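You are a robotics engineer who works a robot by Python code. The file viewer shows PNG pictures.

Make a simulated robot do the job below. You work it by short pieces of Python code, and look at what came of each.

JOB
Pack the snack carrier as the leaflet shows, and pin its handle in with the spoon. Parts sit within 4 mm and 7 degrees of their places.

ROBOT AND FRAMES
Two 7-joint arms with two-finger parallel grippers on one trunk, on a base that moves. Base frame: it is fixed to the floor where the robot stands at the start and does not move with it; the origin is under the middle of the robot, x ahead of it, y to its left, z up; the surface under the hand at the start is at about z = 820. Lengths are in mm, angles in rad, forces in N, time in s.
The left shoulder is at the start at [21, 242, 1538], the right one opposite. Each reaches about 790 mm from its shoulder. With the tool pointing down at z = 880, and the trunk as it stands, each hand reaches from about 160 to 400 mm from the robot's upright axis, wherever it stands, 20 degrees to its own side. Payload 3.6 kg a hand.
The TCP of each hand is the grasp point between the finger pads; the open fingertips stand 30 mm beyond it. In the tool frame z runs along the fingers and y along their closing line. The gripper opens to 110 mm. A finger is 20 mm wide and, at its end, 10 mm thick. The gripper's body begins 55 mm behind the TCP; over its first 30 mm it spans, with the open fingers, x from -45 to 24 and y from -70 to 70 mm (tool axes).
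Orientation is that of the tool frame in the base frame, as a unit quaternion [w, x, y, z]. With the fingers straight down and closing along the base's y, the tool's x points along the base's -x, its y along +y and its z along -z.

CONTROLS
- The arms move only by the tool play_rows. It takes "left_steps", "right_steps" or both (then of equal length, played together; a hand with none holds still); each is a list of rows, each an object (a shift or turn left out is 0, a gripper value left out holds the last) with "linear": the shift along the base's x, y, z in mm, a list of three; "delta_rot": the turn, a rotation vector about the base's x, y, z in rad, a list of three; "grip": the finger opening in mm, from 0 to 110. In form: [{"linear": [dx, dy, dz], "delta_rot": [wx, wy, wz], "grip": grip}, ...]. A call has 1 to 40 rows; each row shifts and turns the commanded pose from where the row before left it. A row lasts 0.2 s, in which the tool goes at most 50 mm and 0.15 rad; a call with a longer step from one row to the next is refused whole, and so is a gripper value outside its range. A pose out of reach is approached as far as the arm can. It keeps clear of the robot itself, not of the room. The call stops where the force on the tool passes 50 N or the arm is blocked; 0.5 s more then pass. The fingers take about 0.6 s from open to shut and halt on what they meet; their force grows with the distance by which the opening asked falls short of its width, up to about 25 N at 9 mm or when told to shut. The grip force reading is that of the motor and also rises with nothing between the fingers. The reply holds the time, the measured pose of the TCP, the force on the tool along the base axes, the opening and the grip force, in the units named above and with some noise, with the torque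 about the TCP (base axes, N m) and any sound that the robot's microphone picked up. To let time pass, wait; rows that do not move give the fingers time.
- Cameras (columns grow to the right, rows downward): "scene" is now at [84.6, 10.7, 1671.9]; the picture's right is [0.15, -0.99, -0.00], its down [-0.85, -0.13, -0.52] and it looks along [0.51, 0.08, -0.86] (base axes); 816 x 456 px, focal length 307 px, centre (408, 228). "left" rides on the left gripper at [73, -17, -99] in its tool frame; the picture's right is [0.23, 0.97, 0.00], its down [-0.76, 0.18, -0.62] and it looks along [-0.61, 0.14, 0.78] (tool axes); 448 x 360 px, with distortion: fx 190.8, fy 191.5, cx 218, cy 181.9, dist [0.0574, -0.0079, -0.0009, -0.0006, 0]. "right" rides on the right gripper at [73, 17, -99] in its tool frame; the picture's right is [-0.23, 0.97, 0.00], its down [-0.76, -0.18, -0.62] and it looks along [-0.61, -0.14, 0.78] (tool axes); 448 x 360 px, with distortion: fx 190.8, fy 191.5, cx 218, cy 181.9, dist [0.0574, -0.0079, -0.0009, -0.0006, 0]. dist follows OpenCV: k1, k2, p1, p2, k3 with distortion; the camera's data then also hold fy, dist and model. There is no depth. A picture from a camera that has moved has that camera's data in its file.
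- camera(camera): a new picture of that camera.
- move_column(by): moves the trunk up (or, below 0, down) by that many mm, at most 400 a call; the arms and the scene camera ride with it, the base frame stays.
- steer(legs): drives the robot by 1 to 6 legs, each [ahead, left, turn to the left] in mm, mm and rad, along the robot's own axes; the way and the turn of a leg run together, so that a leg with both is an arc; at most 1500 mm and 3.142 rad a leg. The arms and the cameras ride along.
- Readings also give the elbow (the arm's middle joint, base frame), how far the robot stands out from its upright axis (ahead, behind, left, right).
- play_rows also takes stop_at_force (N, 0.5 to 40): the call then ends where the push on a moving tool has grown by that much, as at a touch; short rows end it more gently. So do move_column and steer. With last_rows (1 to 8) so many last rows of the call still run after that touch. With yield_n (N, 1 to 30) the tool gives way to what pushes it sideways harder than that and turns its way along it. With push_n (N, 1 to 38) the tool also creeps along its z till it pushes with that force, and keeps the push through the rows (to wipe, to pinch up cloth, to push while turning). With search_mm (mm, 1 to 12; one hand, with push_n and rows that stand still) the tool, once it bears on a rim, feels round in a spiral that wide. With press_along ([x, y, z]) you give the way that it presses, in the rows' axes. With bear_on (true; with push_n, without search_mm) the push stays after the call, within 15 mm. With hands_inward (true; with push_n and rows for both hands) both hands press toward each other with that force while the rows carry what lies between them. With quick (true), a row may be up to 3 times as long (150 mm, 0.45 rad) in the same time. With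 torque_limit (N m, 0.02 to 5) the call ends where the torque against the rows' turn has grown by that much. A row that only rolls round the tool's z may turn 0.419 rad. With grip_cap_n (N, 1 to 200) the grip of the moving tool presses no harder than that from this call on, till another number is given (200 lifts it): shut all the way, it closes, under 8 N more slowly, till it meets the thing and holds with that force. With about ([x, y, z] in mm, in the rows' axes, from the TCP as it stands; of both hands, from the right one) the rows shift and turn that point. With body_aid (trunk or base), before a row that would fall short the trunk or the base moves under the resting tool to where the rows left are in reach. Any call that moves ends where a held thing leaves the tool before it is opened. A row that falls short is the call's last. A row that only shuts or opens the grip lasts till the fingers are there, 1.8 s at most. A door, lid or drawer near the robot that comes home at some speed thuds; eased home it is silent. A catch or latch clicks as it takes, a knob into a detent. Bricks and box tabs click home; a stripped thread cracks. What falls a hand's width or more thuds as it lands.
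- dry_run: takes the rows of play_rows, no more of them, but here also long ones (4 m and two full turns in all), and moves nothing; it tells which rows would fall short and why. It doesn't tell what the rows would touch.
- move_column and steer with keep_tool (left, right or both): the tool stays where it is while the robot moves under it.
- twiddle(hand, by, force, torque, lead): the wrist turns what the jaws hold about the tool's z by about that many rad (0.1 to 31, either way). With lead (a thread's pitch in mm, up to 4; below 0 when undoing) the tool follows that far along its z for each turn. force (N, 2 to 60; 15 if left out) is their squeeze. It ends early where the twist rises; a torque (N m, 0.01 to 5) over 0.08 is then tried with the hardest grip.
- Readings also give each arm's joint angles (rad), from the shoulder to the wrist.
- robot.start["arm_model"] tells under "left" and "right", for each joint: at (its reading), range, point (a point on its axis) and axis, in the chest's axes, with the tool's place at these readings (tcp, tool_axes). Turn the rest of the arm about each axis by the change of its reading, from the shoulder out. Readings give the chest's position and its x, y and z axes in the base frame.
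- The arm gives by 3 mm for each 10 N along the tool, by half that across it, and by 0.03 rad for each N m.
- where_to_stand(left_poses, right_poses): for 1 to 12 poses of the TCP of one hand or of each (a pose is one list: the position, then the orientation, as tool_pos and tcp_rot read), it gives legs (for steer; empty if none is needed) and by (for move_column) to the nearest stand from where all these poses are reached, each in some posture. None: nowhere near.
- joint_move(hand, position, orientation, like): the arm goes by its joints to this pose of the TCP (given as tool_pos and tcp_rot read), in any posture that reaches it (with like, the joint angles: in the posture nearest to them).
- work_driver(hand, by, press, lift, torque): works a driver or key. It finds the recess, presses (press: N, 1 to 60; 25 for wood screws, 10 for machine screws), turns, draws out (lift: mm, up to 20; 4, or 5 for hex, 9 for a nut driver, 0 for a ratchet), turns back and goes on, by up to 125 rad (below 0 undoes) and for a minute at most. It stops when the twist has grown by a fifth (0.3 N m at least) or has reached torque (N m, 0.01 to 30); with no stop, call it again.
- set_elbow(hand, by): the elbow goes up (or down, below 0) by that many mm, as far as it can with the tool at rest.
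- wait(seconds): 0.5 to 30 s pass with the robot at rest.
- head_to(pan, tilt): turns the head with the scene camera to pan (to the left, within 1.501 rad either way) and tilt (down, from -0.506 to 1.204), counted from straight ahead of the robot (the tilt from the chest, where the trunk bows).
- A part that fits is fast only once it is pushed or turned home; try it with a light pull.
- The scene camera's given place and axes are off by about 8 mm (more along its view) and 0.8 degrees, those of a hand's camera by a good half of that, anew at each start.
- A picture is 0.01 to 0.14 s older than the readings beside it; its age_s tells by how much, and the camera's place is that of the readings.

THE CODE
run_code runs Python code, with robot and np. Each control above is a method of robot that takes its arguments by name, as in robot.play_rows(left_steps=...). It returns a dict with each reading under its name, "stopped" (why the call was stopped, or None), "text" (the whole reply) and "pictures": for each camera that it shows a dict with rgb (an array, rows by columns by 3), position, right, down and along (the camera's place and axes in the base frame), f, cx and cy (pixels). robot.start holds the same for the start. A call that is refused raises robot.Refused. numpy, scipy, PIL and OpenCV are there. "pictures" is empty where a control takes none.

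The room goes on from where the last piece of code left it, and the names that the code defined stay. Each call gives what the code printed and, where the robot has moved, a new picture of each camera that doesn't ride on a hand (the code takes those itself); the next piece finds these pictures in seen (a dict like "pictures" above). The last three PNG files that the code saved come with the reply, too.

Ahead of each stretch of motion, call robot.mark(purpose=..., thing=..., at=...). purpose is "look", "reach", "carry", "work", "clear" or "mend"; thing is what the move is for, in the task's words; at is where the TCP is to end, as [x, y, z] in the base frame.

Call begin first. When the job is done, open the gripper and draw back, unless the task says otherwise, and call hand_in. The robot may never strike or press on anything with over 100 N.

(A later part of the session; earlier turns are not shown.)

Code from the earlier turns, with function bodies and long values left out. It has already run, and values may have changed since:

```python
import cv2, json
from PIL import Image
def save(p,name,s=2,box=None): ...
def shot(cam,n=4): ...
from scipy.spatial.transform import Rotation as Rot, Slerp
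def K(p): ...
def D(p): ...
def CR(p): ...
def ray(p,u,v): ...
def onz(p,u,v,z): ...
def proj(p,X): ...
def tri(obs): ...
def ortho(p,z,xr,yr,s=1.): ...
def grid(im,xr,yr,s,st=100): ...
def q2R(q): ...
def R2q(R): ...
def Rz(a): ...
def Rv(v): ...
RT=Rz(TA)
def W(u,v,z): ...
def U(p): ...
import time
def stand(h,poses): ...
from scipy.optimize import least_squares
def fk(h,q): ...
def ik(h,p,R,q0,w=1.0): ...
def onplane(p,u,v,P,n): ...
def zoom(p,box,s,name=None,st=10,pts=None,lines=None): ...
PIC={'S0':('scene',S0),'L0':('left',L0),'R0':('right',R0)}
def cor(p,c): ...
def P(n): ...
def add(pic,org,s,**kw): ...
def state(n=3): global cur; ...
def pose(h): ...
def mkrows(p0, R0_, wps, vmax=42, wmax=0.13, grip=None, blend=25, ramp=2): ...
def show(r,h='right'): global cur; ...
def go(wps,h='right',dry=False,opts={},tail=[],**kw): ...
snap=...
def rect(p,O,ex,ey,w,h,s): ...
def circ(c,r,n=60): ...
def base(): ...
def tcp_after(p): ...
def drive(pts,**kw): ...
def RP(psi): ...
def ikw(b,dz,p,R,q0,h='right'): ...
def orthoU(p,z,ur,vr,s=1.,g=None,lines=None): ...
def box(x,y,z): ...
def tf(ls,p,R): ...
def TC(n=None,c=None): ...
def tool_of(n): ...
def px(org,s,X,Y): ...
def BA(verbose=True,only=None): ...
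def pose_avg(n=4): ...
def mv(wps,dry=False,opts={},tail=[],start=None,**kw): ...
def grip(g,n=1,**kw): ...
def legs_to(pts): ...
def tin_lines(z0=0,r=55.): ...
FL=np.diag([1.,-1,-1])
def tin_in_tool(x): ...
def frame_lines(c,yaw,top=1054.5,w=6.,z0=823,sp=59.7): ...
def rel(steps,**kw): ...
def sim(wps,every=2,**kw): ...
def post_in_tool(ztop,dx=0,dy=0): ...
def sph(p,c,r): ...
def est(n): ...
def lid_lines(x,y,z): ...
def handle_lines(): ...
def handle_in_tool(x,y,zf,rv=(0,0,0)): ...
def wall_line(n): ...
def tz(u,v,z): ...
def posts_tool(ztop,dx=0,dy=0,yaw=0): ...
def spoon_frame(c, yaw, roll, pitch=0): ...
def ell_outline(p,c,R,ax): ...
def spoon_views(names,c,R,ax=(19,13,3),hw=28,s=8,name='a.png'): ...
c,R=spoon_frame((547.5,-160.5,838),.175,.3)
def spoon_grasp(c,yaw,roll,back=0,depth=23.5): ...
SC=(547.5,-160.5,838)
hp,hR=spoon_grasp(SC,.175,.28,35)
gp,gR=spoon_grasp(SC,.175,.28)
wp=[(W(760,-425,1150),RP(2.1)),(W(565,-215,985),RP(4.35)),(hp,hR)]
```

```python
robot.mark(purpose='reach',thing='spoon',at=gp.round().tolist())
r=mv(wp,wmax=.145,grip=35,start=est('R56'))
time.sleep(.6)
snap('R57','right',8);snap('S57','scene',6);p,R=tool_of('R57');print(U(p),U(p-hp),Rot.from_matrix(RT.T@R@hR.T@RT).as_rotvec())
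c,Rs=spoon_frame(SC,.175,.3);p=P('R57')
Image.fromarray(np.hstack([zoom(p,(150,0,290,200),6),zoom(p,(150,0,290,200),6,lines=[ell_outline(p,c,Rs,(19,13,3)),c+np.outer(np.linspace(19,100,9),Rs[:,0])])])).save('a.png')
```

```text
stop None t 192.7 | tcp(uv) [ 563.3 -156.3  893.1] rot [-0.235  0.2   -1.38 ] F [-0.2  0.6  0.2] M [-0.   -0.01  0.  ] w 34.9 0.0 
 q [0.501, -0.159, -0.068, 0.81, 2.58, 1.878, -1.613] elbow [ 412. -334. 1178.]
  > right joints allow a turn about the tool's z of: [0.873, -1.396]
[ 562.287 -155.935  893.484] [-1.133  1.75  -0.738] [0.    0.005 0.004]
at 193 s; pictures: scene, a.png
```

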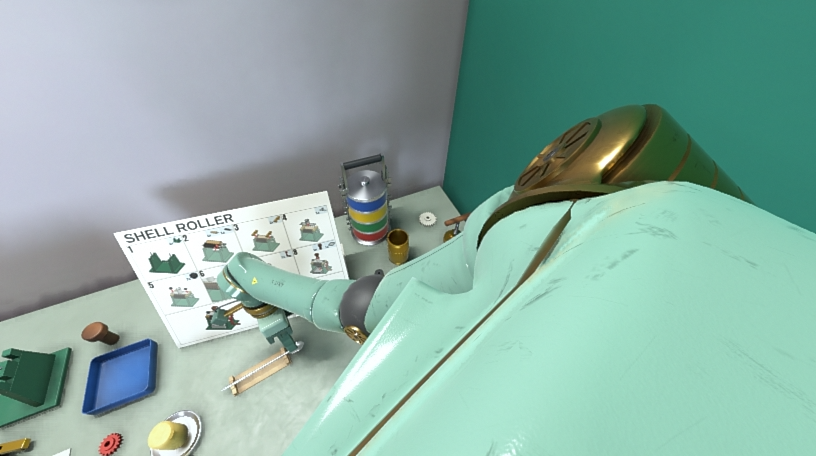

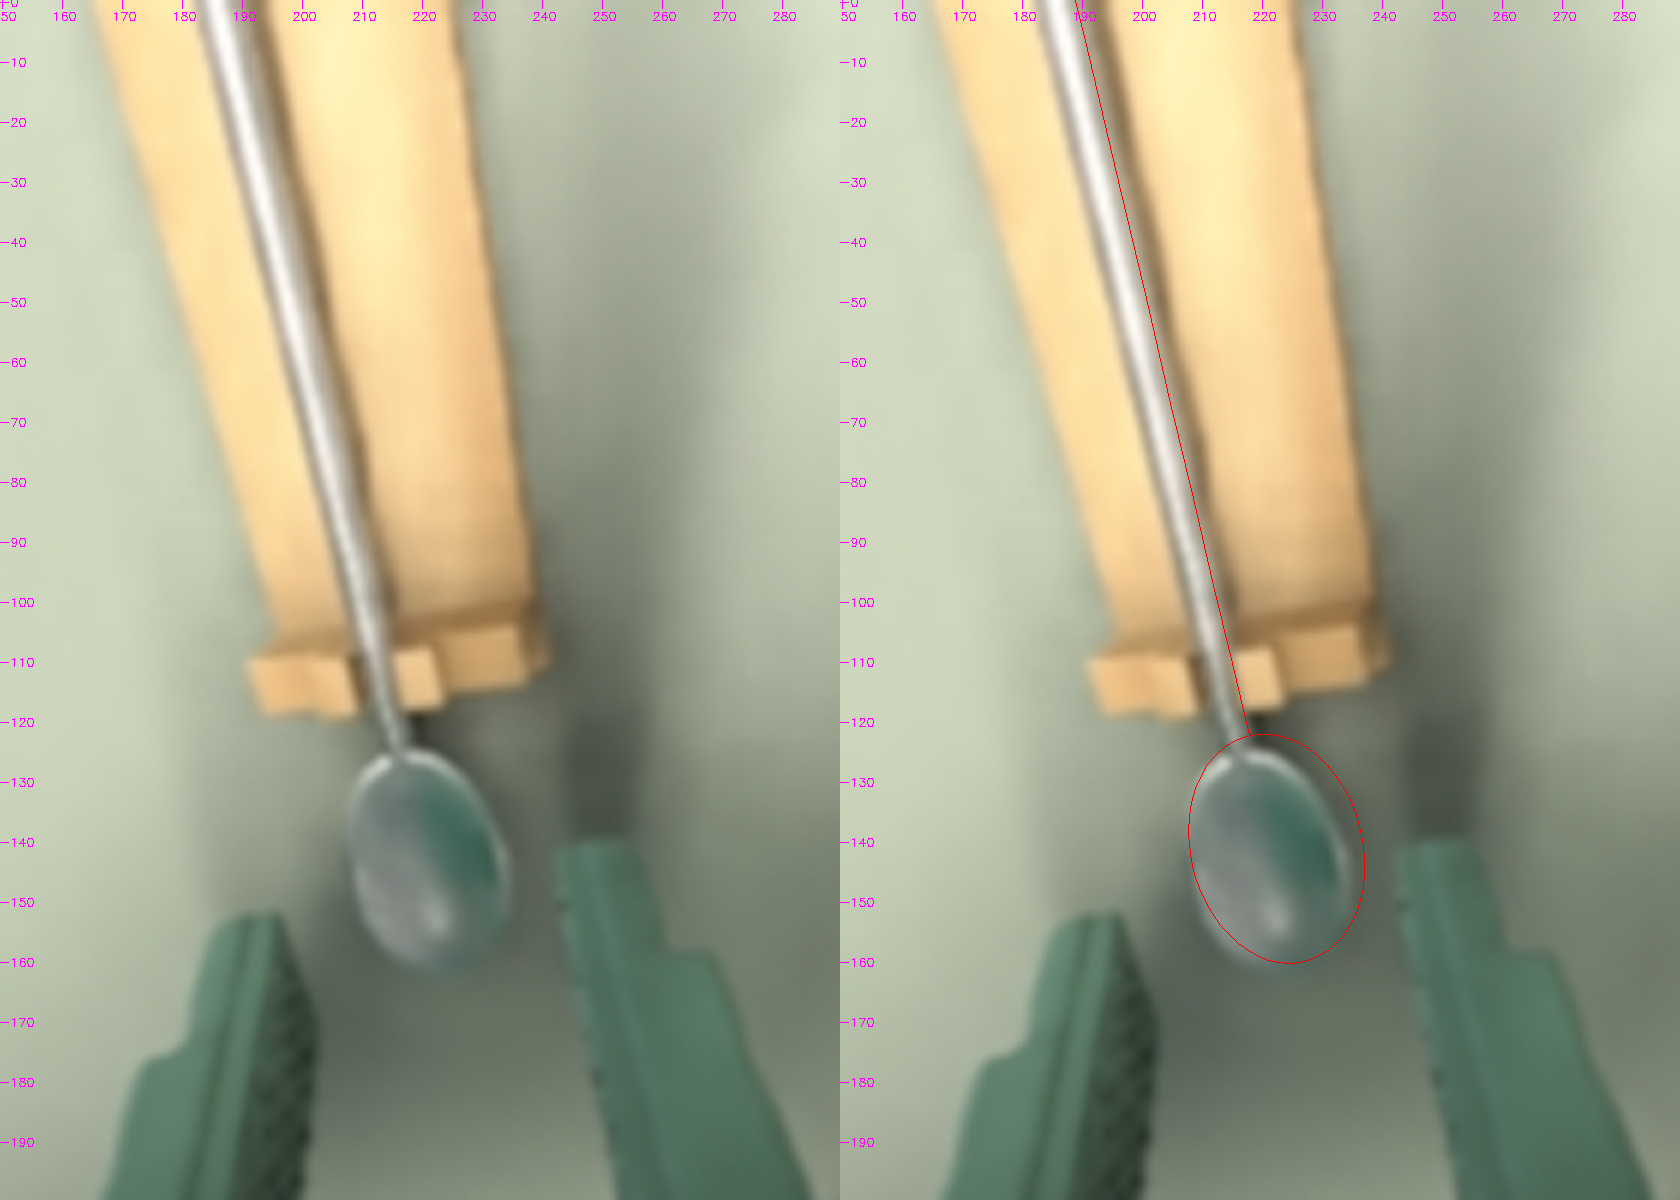

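```python
o57=[px((150,0),6,*q) for q in[(348,830),(356,780),(380,755),(420,750),(460,768),(490,810),(510,870),(506,925),(480,962),(440,976),(400,962),(368,915)]]
q=proj(P('R40'),W(*SC))[0];org40=(int(q[0]-28),int(q[1]-28))
o40=[px(org40,8,*q) for q in[(36,70),(70,36),(140,56),(240,130),(330,225),(388,320),(398,370),(330,385),(240,330),(140,240),(70,145)]]
sh57=[px((150,0),6,*q) for q in[(221,5),(265,180),(307,350),(357,550),(396,730)]]
sh40=[px((0,0),3,*q) for q in[(262,392),(350,483),(460,600)]]
def dist_poly(pts,poly):
    a=poly[:-1];d=poly[1:]-a;out=[]
    for q in pts:
        t=np.clip(((q-a)*d).sum(1)/(d*d).sum(1),0,1);e=q-(a+t[:,None]*d);i=np.argmin((e*e).sum(1));out.append((d[i,0]*e[i,1]-d[i,1]*e[i,0])/np.linalg.norm(d[i]))
    return np.array(out)
def f(x):
    c,R=spoon_frame(x[:3],x[3],x[4]);r=[]
    for n,o,sh in(('R57',o57,sh57),('R40',o40,sh40)):
        p=P(n);r+=[dist_poly(np.array(o),proj(p,ell_outline(p,c,R,(x[5],x[6],2)))),dist_poly(np.array(sh),proj(p,c+np.outer(np.linspace(15,140,12),R[:,0])))]
    return np.concatenate(r)
s=least_squares(f,[*SC,.175,.28,19,12]);print(s.x,s.fun.round(1))
SX=s.x;gp,gR=spoon_grasp(SX[:3],SX[3],.27,depth=23)
r=mv([(gp-gR[:,2]*15,gR),(gp,None)],vmax=6,ramp=0,blend=4,grip=31,opts=dict(stop_at_force=3),start=tool_of('R57'))
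time.sleep(.3)
snap('R58','right',8);snap('S58','scene',8);p,R=tool_of('R58');print(U(p),U(p-gp),Rot.from_matrix(RT.T@R@gR.T@RT).as_rotvec())
def spoon_tool_lines(c=(0,0,23),rv=(0,0,0),cam=None):
    c=np.array(c,float);R=Rv(rv)@FL;return [ell_outline(cam or TC(),c,R,(SX[5],SX[6],2)),c+np.outer(np.linspace(19,95,9),R[:,0])]
Image.fromarray(np.hstack([zoom(TC('R58'),(150,0,290,200),5),zoom(TC('R58'),(150,0,290,200),5,lines=spoon_tool_lines())])).save('a.png')
```

```text
[ 546.461 -161.57   839.16     0.175    0.257   18.855   12.01 ] [-0.3  0.5  0.1 -0.7 -0.4 -0.6  0.1  0.6  0.6  1.   1.1 -0.1  0.1  0.4  0.5  0.8  0.  -0.5 -1.4 -0.2  0.   0.2  0.1  0.4  0.4  0.1  0.2 -0.3 -0.4 -0.8 -1. ]
stop None t 194.6 | tcp(uv) [ 551.9 -162.8  861.8] rot [-0.227  0.193 -1.389] F [-0.1 -1.   0.2] M [-0.02 -0.01  0.03] w 30.8 0.1 
 q [0.499, -0.182, -0.012, 0.693, 2.602, 1.703, -1.55] elbow [ 412. -332. 1178.]
  > right joints allow a turn about the tool's z of: [0.524, -1.571]
[ 550.569 -161.678  860.784] [-1.933 -1.179 -0.543] [-0.002  0.005 -0.   ]
at 195 s; pictures: scene, a.png
```

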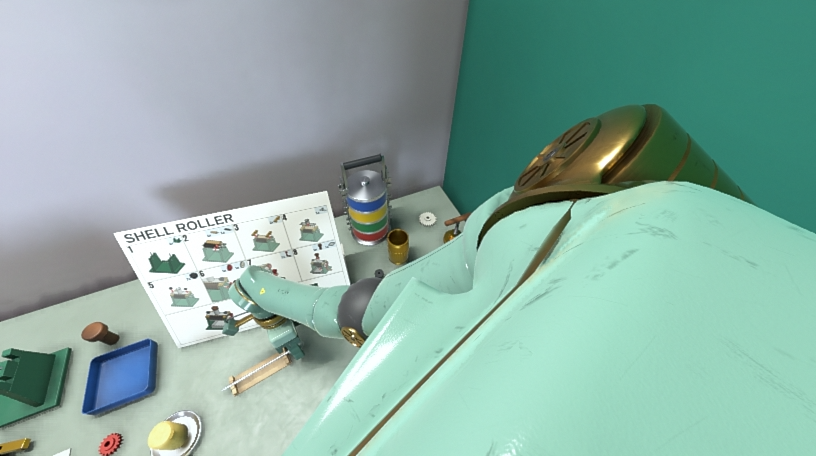

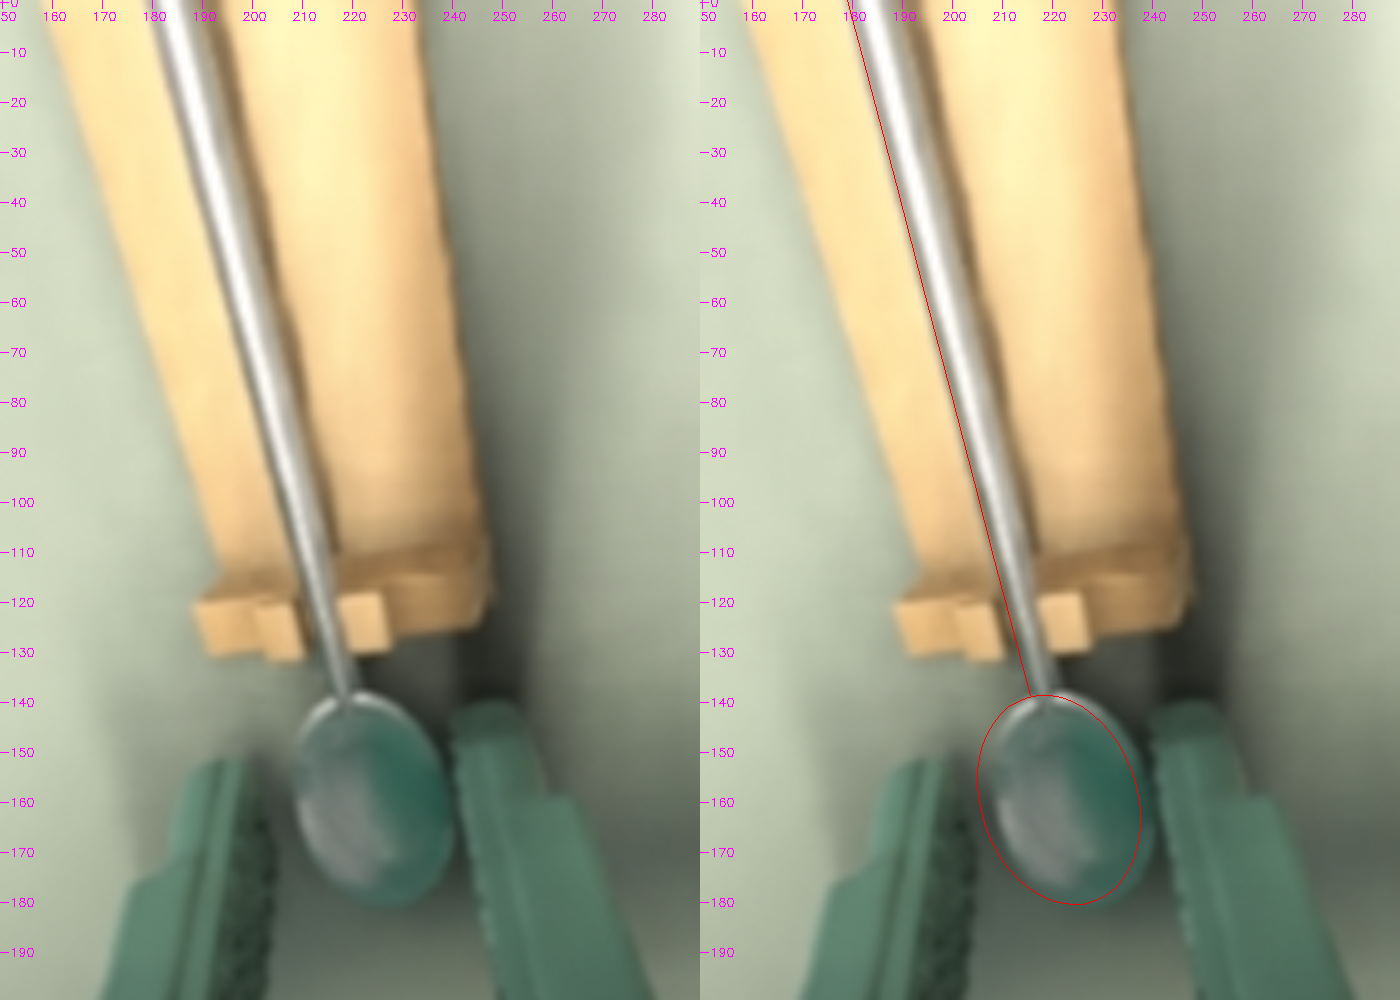

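```python
r=robot.play_rows(right_steps=[dict(linear=(gR[:,1]*1.7).tolist()),{},dict(grip=0),dict(grip=0)]);show(r)
snap('R59','right',6)
assert 19<r['right_width']<27 and r['right_finger_force']>20
robot.mark(purpose='carry',thing='spoon',at=W(823,-672,1062).round().tolist())
p,R=pose('right')
r=mv([(p+W(-3,0,32),R)],vmax=14,ramp=1)
snap('R60','right',8);snap('S60','scene',8)
Image.fromarray(np.hstack([zoom(TC(n),(150,0,290,200),5,lines=spoon_tool_lines()) for n in('R59','R60')])).save('a.png')
Image.fromarray(np.hstack([zoom(P(n),(200,320,310,410),8,pts=np.array([[x,0,23] for x in(40,80,120,164)])@tool_of(m)[1].T+tool_of(m)[0]) for n,m in(('S58','R58'),('S60','R60'))])).save('b.png')
```

```text
stop None t 195.9 | tcp(uv) [ 551.8 -162.   861.3] rot [-0.225  0.188 -1.387] F [0.8 0.  0.7] M [-0.01 -0.01  0.04] w 21.4 24.4 
 q [0.504, -0.182, -0.009, 0.682, 2.601, 1.695, -1.545] elbow [ 413. -330. 1180.]
  > left_mean force: [-0.11, 0.04, 0.07]
  > right_mean force: [0.03, -0.04, -0.06]
  > right joints allow a turn about the tool's z of: [0.698, -1.571]
stop None t 197.0 | tcp(uv) [ 549.6 -161.   893. ] rot [-0.225  0.188 -1.387] F [0.2 0.1 0.1] M [ 0.04  0.01 -0.02] w 21.4 25.1 
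 q [0.426, -0.169, -0.082, 0.929, 2.538, 1.923, -1.616] elbow [ 396. -342. 1166.]
  > right joints allow a turn about the tool's z of: [0.0, -1.396]
at 197 s; pictures: scene, a.png, b.png
```

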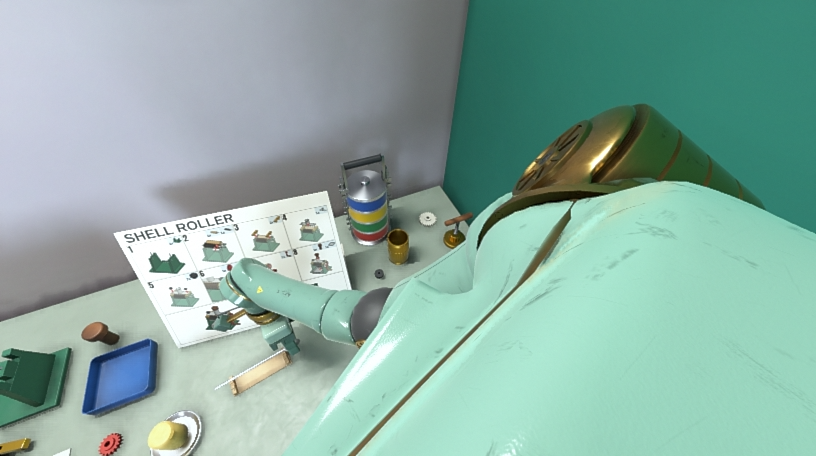

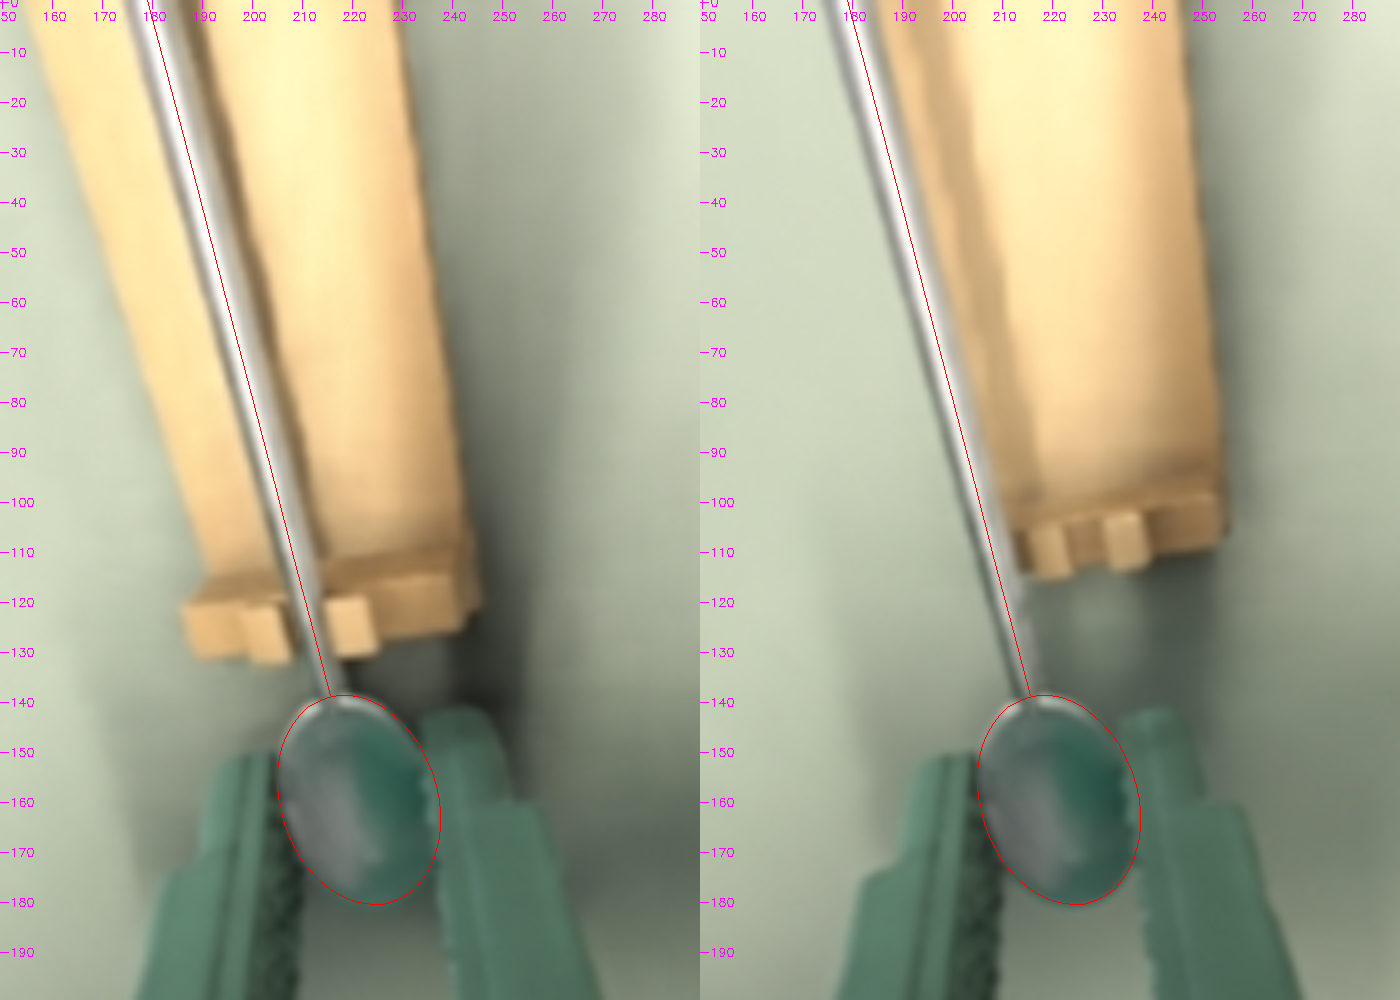

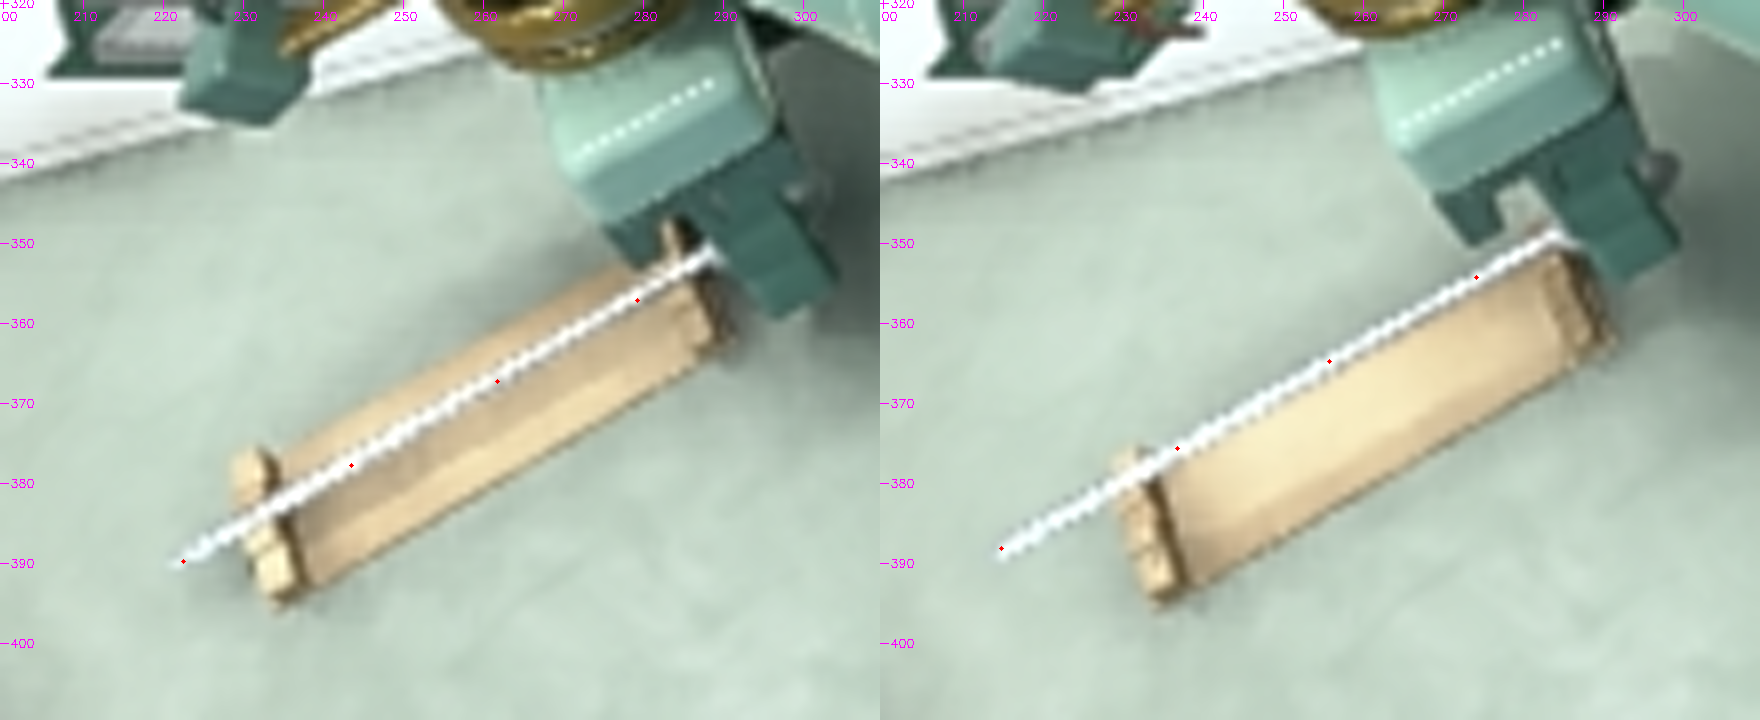

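```python
X,res=tri([(P('S18'),468,207.5),(P('S26'),704,132),(P('R0'),525/3,680/3)]);print('plunger',U(X),res)
PSI=3*np.pi/2-.016
wp=[(W(555,-230,960),Slerp([0,1],Rot.from_matrix([gR,RP(PSI)]))(.4).as_matrix()),(W(610,-420,1035),RP(PSI)),(W(745,-676,1064),None),(W(822.2,-675,1062),None)]
mv(wp+[(W(824.6,-522,1062),None)],dry=True,vmax=36);sim(wp+[(W(824.6,-522,1062),None)],3,vmax=36)
```

```text
plunger [ 688.756 -657.294  912.264] [array([0.3, 0.5]), array([ 0. , -1.8]), array([-0. , -1.7])]
26 every row is in reach
0 [ 550. -169.  901.] [ 0.38 -0.14 -0.11  1.03  2.52  2.   -1.64] 0.0 elbow [ 398. -357. 1158.]
3 [ 558. -237.  961.] [ 0.18  0.06 -0.2   1.58  2.45  2.35 -1.72] 0.0 elbow [ 384. -439. 1132.]
6 [ 584. -330.  999.] [ 0.05  0.27 -0.1   1.86  2.51  2.48 -1.79] 0.0 elbow [ 388. -520. 1134.]
9 [ 613. -423. 1034.] [-0.09  0.42  0.14  2.01  2.61  2.49 -1.88] 0.0 elbow [ 383. -582. 1149.]
12 [ 659. -514. 1046.] [-0.11  0.52  0.38  1.87  2.77  2.43 -2.06] 0.0 elbow [ 397. -615. 1168.]
15 [ 708. -605. 1056.] [-0.06  0.63  0.56  1.61  2.86  2.35 -2.27] 0.0 elbow [ 425. -634. 1190.]
18 [ 768. -676. 1063.] [ 0.17  0.75  0.6   1.18  2.86  2.2  -2.45] 0.0 elbow [ 484. -629. 1223.]
21 [ 823. -626. 1062.] [ 0.49  0.72  0.43  0.92  2.78  2.09 -2.38] 0.0 elbow [ 537. -581. 1245.]
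24 [ 824. -534. 1062.] [ 0.53  0.6   0.31  1.06  2.7   2.18 -2.26] 0.0 elbow [ 536. -543. 1227.]
25 [ 825. -522. 1062.] [ 0.54  0.58  0.29  1.07  2.69  2.19 -2.24] 0.0 elbow [ 537. -538. 1226.]
at 197 s; pictures: scene
```

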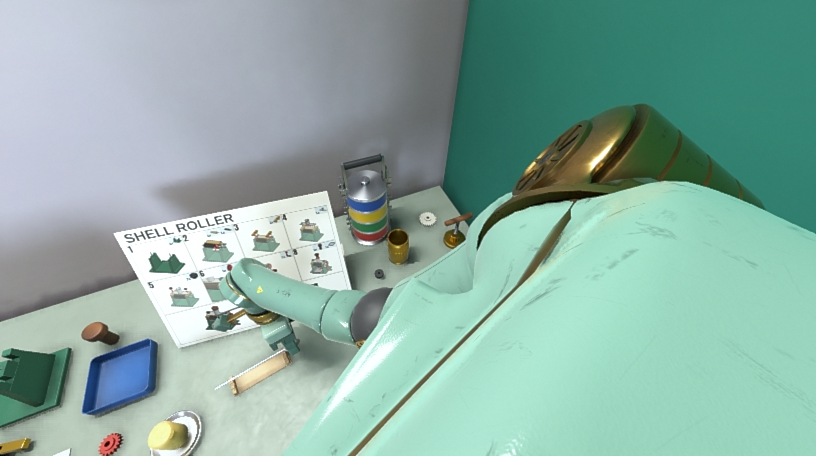

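```python
r=mv(wp,vmax=36,ramp=3,blend=20,start=est('R60'))
time.sleep(.5)
def snap2(k,n=8,dt=.1):
    a={'right':[],'scene':[]}
    for i in range(n):
        for cam in a: a[cam].append(robot.camera(camera=cam)['pictures'][cam])
        time.sleep(dt)
    for cam,ps in a.items():
        p=dict(ps[-1]);p['rgb']=np.mean([q['rgb'].astype(float) for q in ps],0).round().astype(np.uint8)
        for key in('position','right','down','along'): p[key]=np.mean([q[key] for q in ps],0)
        PIC[cam[0].upper()+str(k)]=(cam,p);print(cam,'sd',np.std([q['position'] for q in ps],0))
    p,R=tool_of('R'+str(k));print('tcp',U(p),'xaxis',U(R[:,0]),'zaxis',U(R[:,2]),'tip',U(p+R@[165,0,23]))
snap2(61)
p,R=tool_of('R61')
zoom(P('S61'),(330,135,470,205),12,'a.png',pts=np.array([[x,0,23] for x in(40,80,120,165)])@R.T+p)
Image.fromarray(np.hstack([zoom(TC(n),(150,0,290,200),4,lines=spoon_tool_lines()) for n in('R60','R61')])).save('b.png')
```

```text
stop None t 202.5 | tcp(uv) [ 822.6 -675.1 1061. ] rot [ 0.003  0.004 -1.588] F [-0.2  0.4 -0.5] M [-0.04  0.01  0.03] w 21.4 24.7 
 q [0.616, 0.702, 0.723, 0.752, 2.506, 2.005, -2.581] elbow [ 546. -569. 1264.]
  > right joints allow a turn about the tool's z of: [5.76, -0.524]
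right sd [0. 0. 0.]
scene sd [0. 0. 0.]
tcp [ 822.092 -674.328 1060.253] xaxis [0.017 1.    0.005] zaxis [-0.     0.005 -1.   ] tip [ 824.843 -509.241 1038.057]
at 202 s; pictures: scene, a.png, b.png
```

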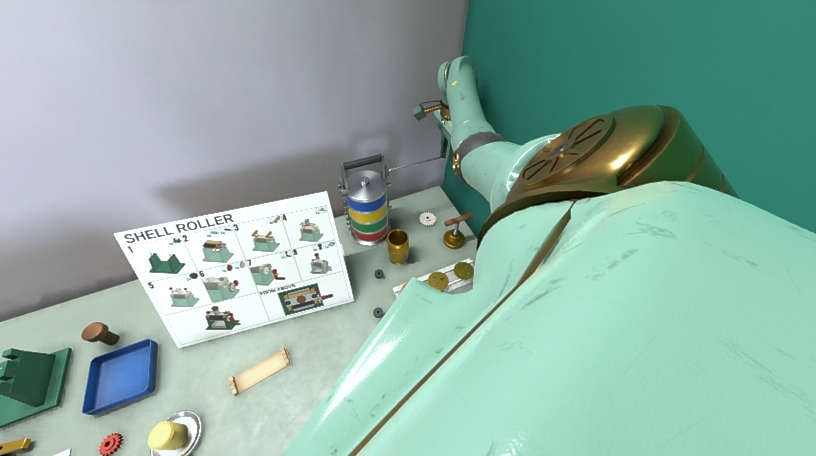

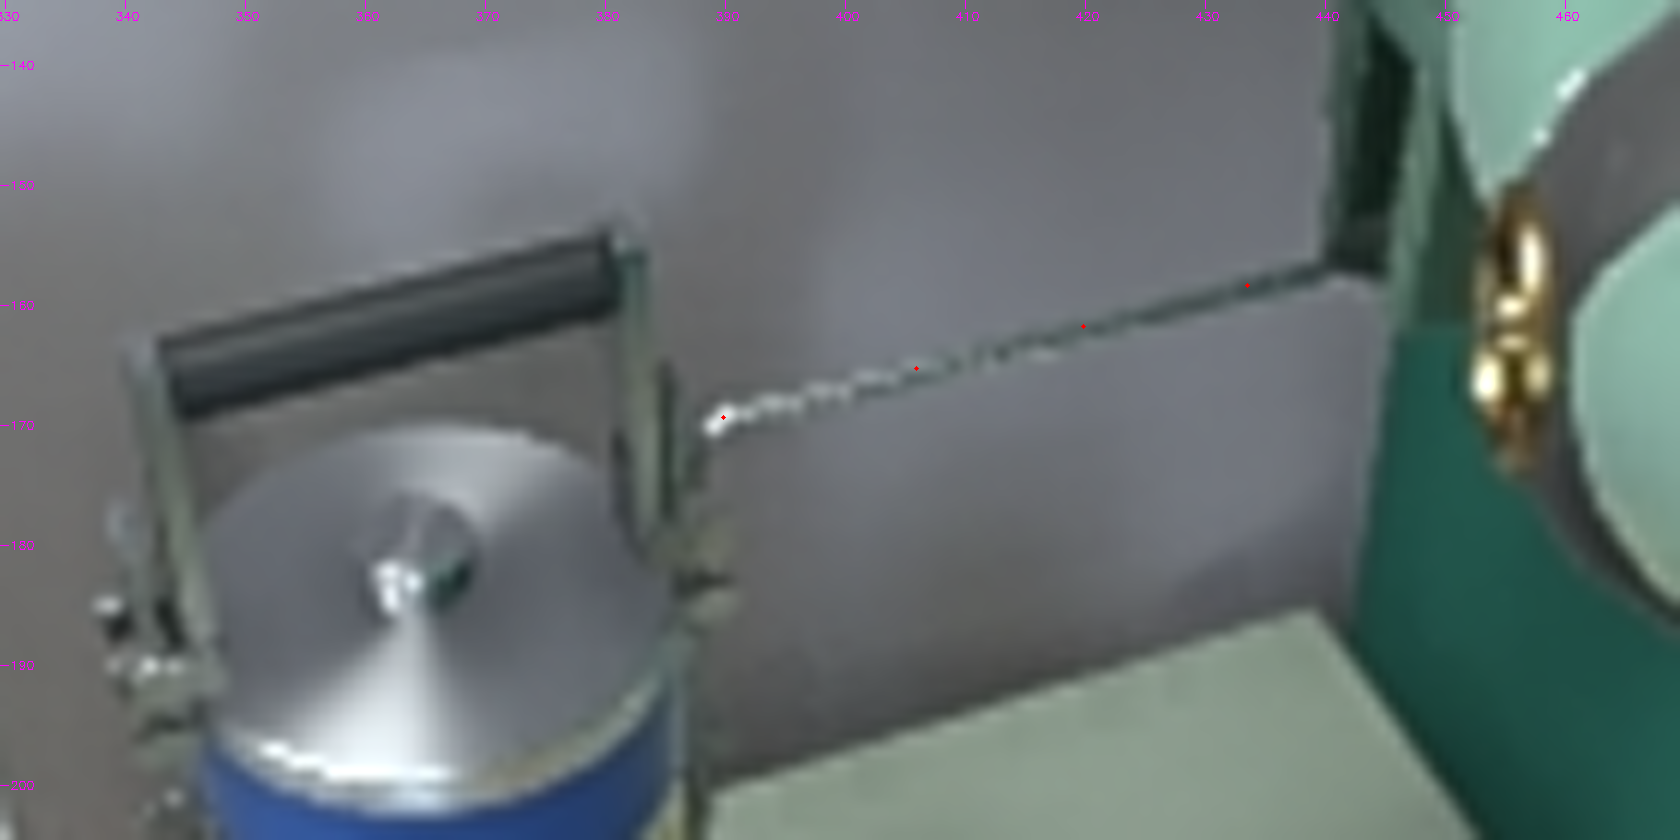

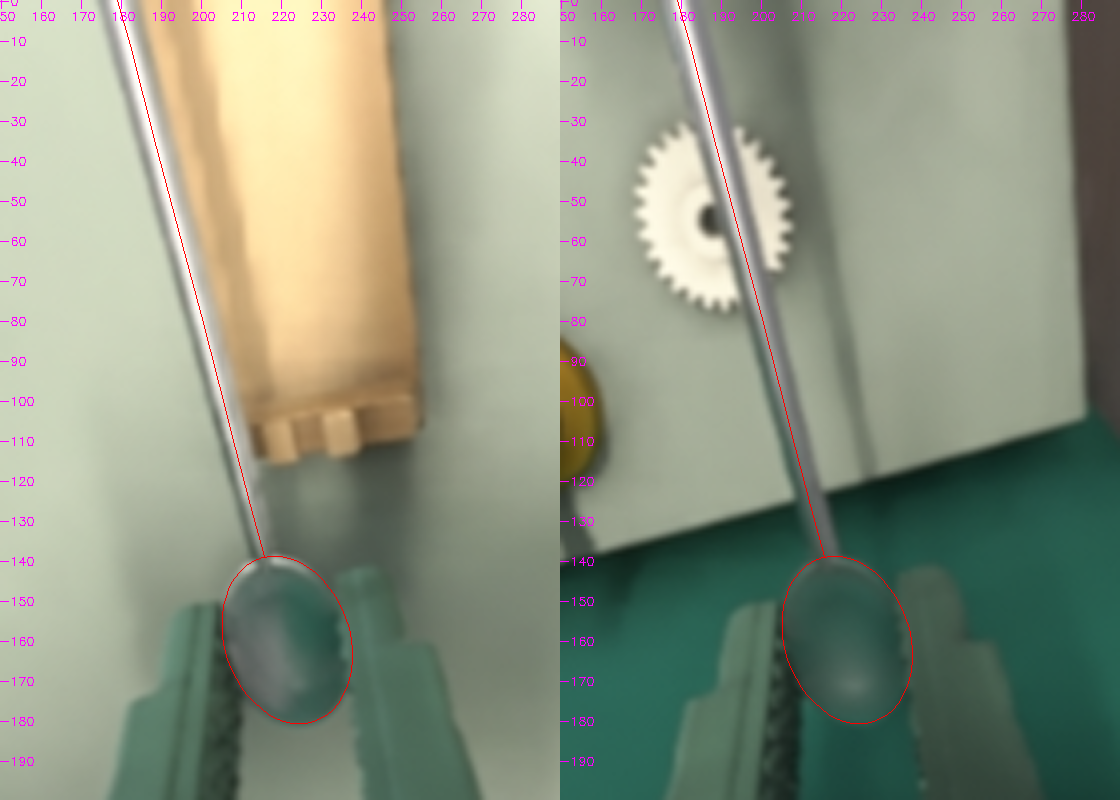

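```python
import inspect
snap2(62)
```

```text
right sd [0. 0. 0.]
scene sd [0. 0. 0.]
tcp [ 822.092 -674.328 1060.253] xaxis [0.017 1.    0.005] zaxis [-0.     0.005 -1.   ] tip [ 824.843 -509.241 1038.057]
at 202 s; pictures: none, as the robot has not moved
```

```python
p,R=tool_of('R62')
pts=[p+R@[x,0,23] for x in (0,40,80,120,165)]
ext=[p+R@[x,0,23] for x in (177,184,191,282,289,296)]
zoom(P('S62'),(340,140,450,200),9,'a.png',pts=np.array(pts+ext))
q=proj(P('R62'),np.array(pts+ext));print(q)
zoom(P('R62'),(0,0,448,360),2,'b.png',st=50,pts=np.array(pts+ext))
zoom(P('S62'),(340,140,450,200),9,'c.png')
```

```text
[[   221.562    161.172]
 [   207.666    108.512]
 [   186.019     26.089]
 [   146.837   -123.23 ]
 [-10000.    -10000.   ]
 [-10000.    -10000.   ]
 [-10000.    -10000.   ]
 [-10000.    -10000.   ]
 [-10000.    -10000.   ]
 [-10000.    -10000.   ]
 [-10000.    -10000.   ]]
at 202 s; pictures: a.png, b.png, c.png
```

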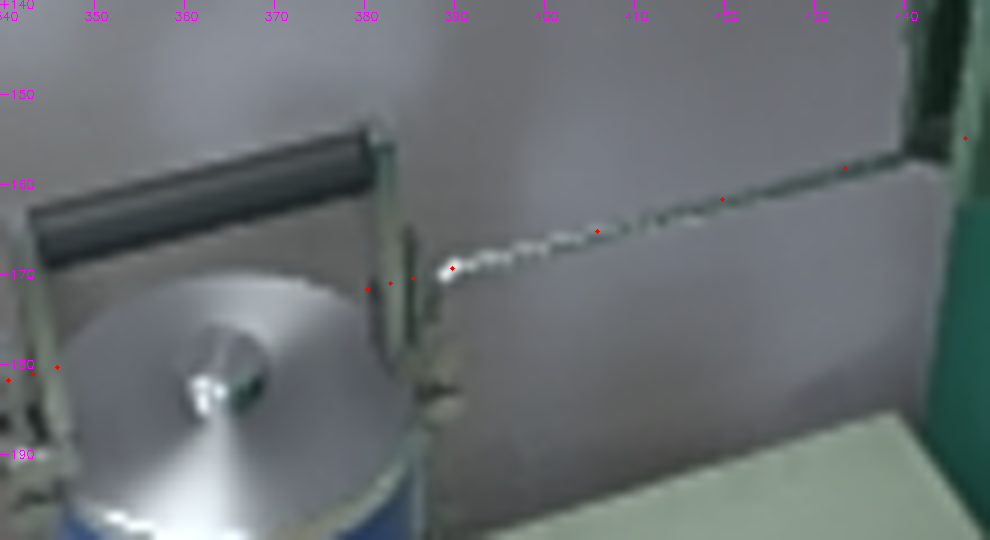

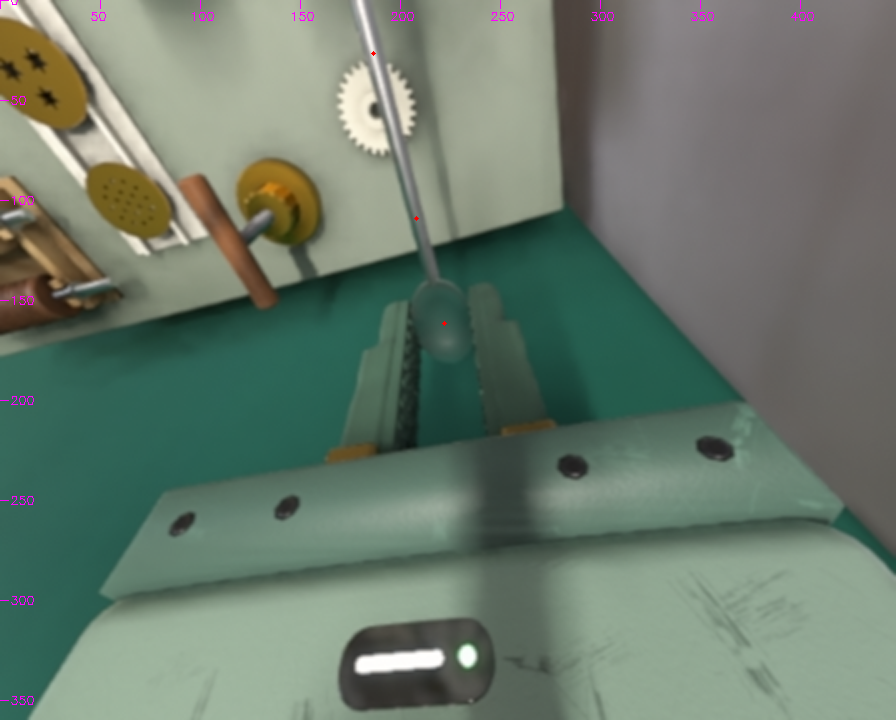

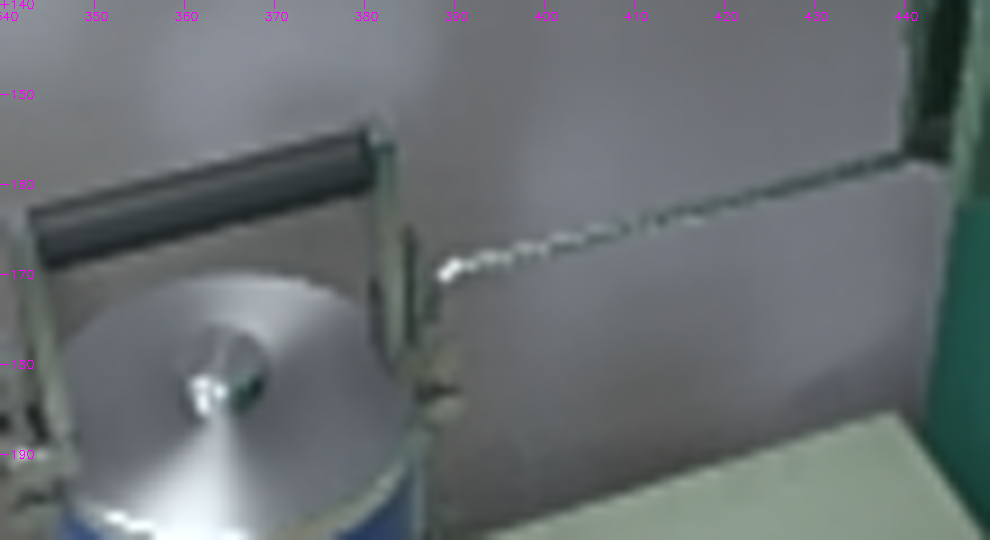

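```python
c=TC('R62')
zoom(c,(160,0,260,190),5,'a.png',pts=np.array([[x,0,23] for x in range(0,95,10)]))
im=PIC['R62'][1]['rgb'].astype(float)
for y in (2,10,20,85,95,105,115,130):
    x0=int(182+(y)*(209-182)/108)
    print(y,x0-10,im[y,x0-10:x0+11,1].astype(int))
```

```text
2 172 [140 139 135 137 150 164 194 236 245 212 164 136 128 129 132 133 132 131 128 126 124]
10 174 [150 149 146 142 149 156 177 220 238 207 160 133 126 129 138 140 139 135 132 128 126]
20 177 [159 159 152 140 139 155 196 237 232 185 141 124 123 131 138 141 141 140 137 134 131]
85 193 [167 167 167 163 146 118 104 120 144 146 131 118 120 140 157 162 162 161 159 157 155]
95 195 [168 168 168 169 163 140 108 105 128 143 135 118 110 123 148 160 162 162 160 158 156]
105 198 [168 169 169 169 158 128 101 103 118 125 117 110 115 138 158 164 163 162 160 158 156]
115 200 [166 166 166 166 163 147 113  91  98 108 111 108 110 127 150 159 160 159 157 155 153]
130 204 [50 51 51 51 53 58 69 79 87 93 96 99 95 82 64 58 59 60 60 61 60]
at 202 s; pictures: a.png
```

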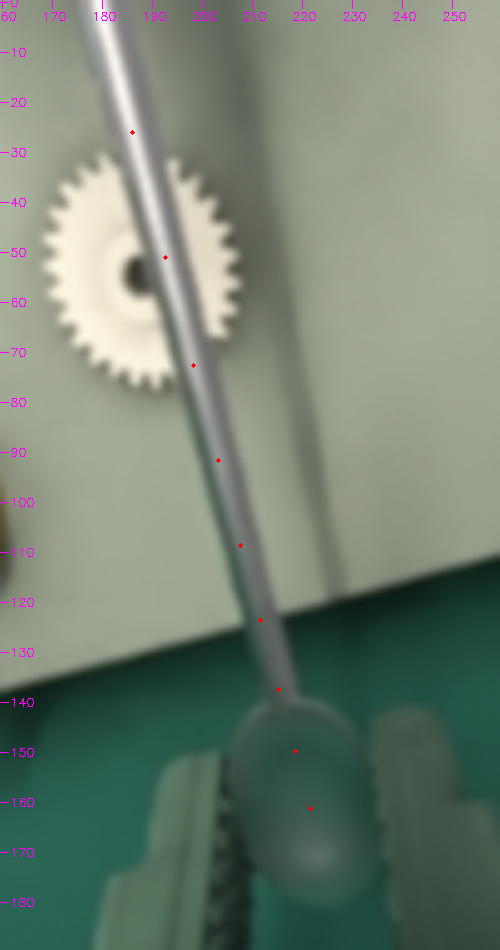

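```python
robot.mark(purpose='work',thing='spoon',at=W(824.6,-522,1062).tolist())
r=rel([(0.05,3,0.4),(0.06,4,0.3)]+[(0.064,4,0)]*7,stop_at_force=2.5)
snap2(63)
p,R=tool_of('R63')
pts=[p+R@[x,0,23] for x in (0,40,80,120,165)]
zoom(P('S63'),(330,140,440,200),9,'a.png',pts=np.array(pts))
zoom(P('S63'),(330,140,440,200),9,'c.png')
zoom(TC('R63'),(0,0,448,360),2,'b.png',st=50,pts=np.array([[x,0,23] for x in range(0,95,10)]))
```

```text
stop None t 205.2 | tcp(uv) [ 824.  -640.6 1061.5] rot [ 0.005  0.006 -1.585] F [-0.6  0.5 -1. ] M [-0.03 -0.03  0.1 ] w 21.4 24.9 
 q [0.592, 0.634, 0.686, 0.867, 2.475, 2.087, -2.56] elbow [ 538. -550. 1248.]
  > right joints allow a turn about the tool's z of: [5.76, -0.524]
right sd [0. 0. 0.]
scene sd [0. 0. 0.]
tcp [ 823.331 -641.593 1061.748] xaxis [0.015 1.    0.004] zaxis [-0.002  0.004 -1.   ] tip [ 825.833 -476.524 1039.388]
at 205 s; pictures: scene, a.png, c.png, b.png
```

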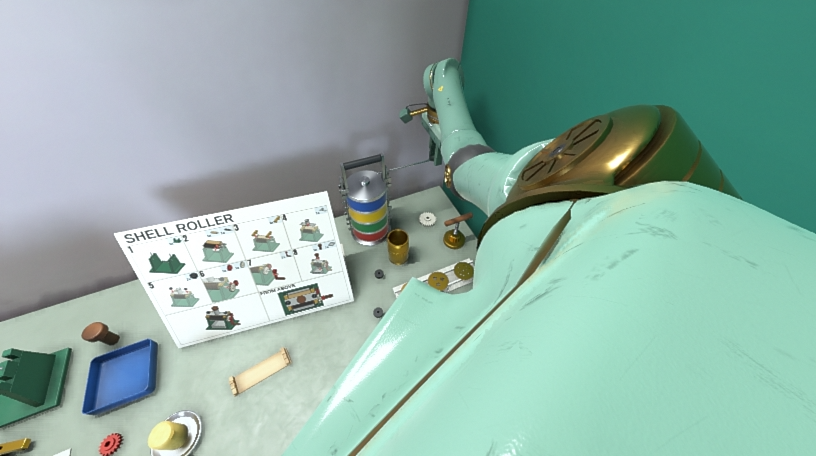

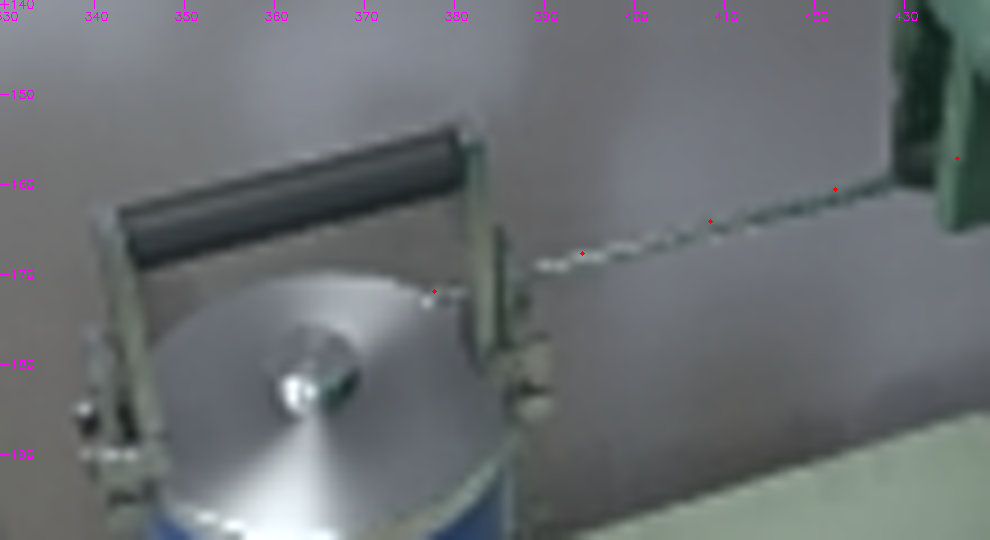

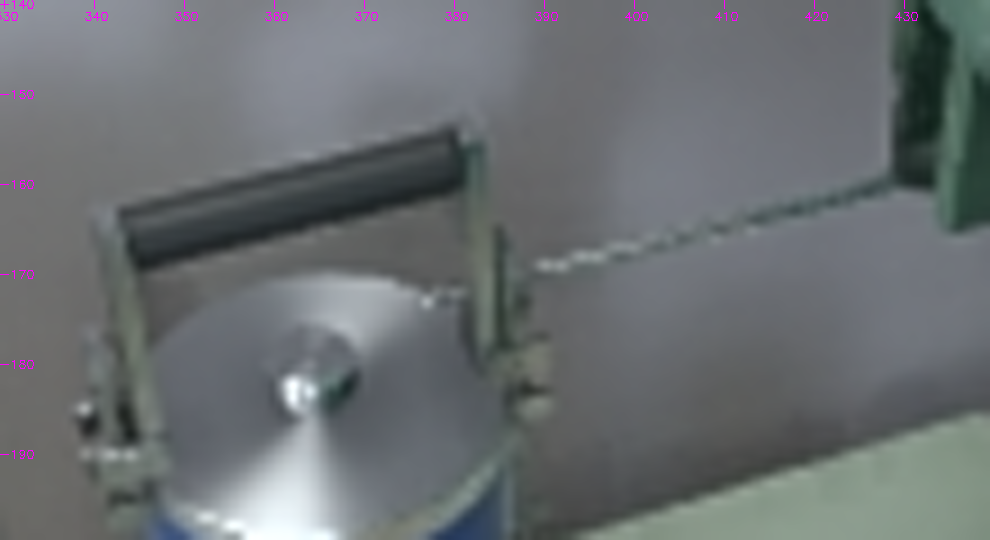

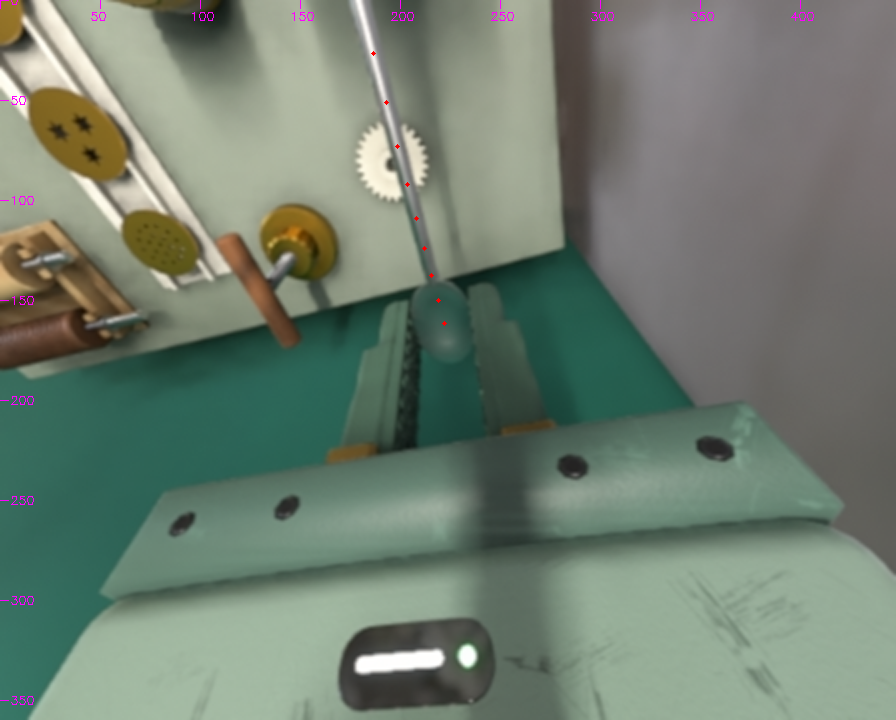

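```python
r=rel([(0.08,5,0)]*15,stop_at_force=2.5)
snap2(64)
p,R=tool_of('R64')
pts=[p+R@[x,0,23] for x in (0,40,80,120,165)]
zoom(P('S64'),(325,140,425,200),10,'a.png',pts=np.array(pts+[W(826.7,-393,1038.7),W(827,-379.7,1038.7),W(825,-497.7,1038.7),W(825.2,-484,1038.7)]))
zoom(P('S64'),(325,140,425,200),10,'c.png')
zoom(TC('R64'),(0,0,448,360),2,'b.png',st=50,pts=np.array([[x,0,23] for x in range(0,95,10)]))
```

```text
stop None t 208.6 | tcp(uv) [ 824.4 -567.7 1061.8] rot [ 0.003  0.004 -1.588] F [ 0.2  0.1 -0.7] M [ 0.    0.02 -0.01] w 21.4 25.2 
 q [0.588, 0.508, 0.599, 1.021, 2.403, 2.196, -2.487] elbow [ 533. -516. 1225.]
  > right joints allow a turn about the tool's z of: [5.76, -0.698]
right sd [0. 0. 0.]
scene sd [0. 0. 0.]
tcp [ 823.821 -566.082 1062.806] xaxis [0.019 1.    0.004] zaxis [ 0.001  0.004 -1.   ] tip [ 826.903 -401.025 1040.434]
at 209 s; pictures: scene, a.png, c.png, b.png
```

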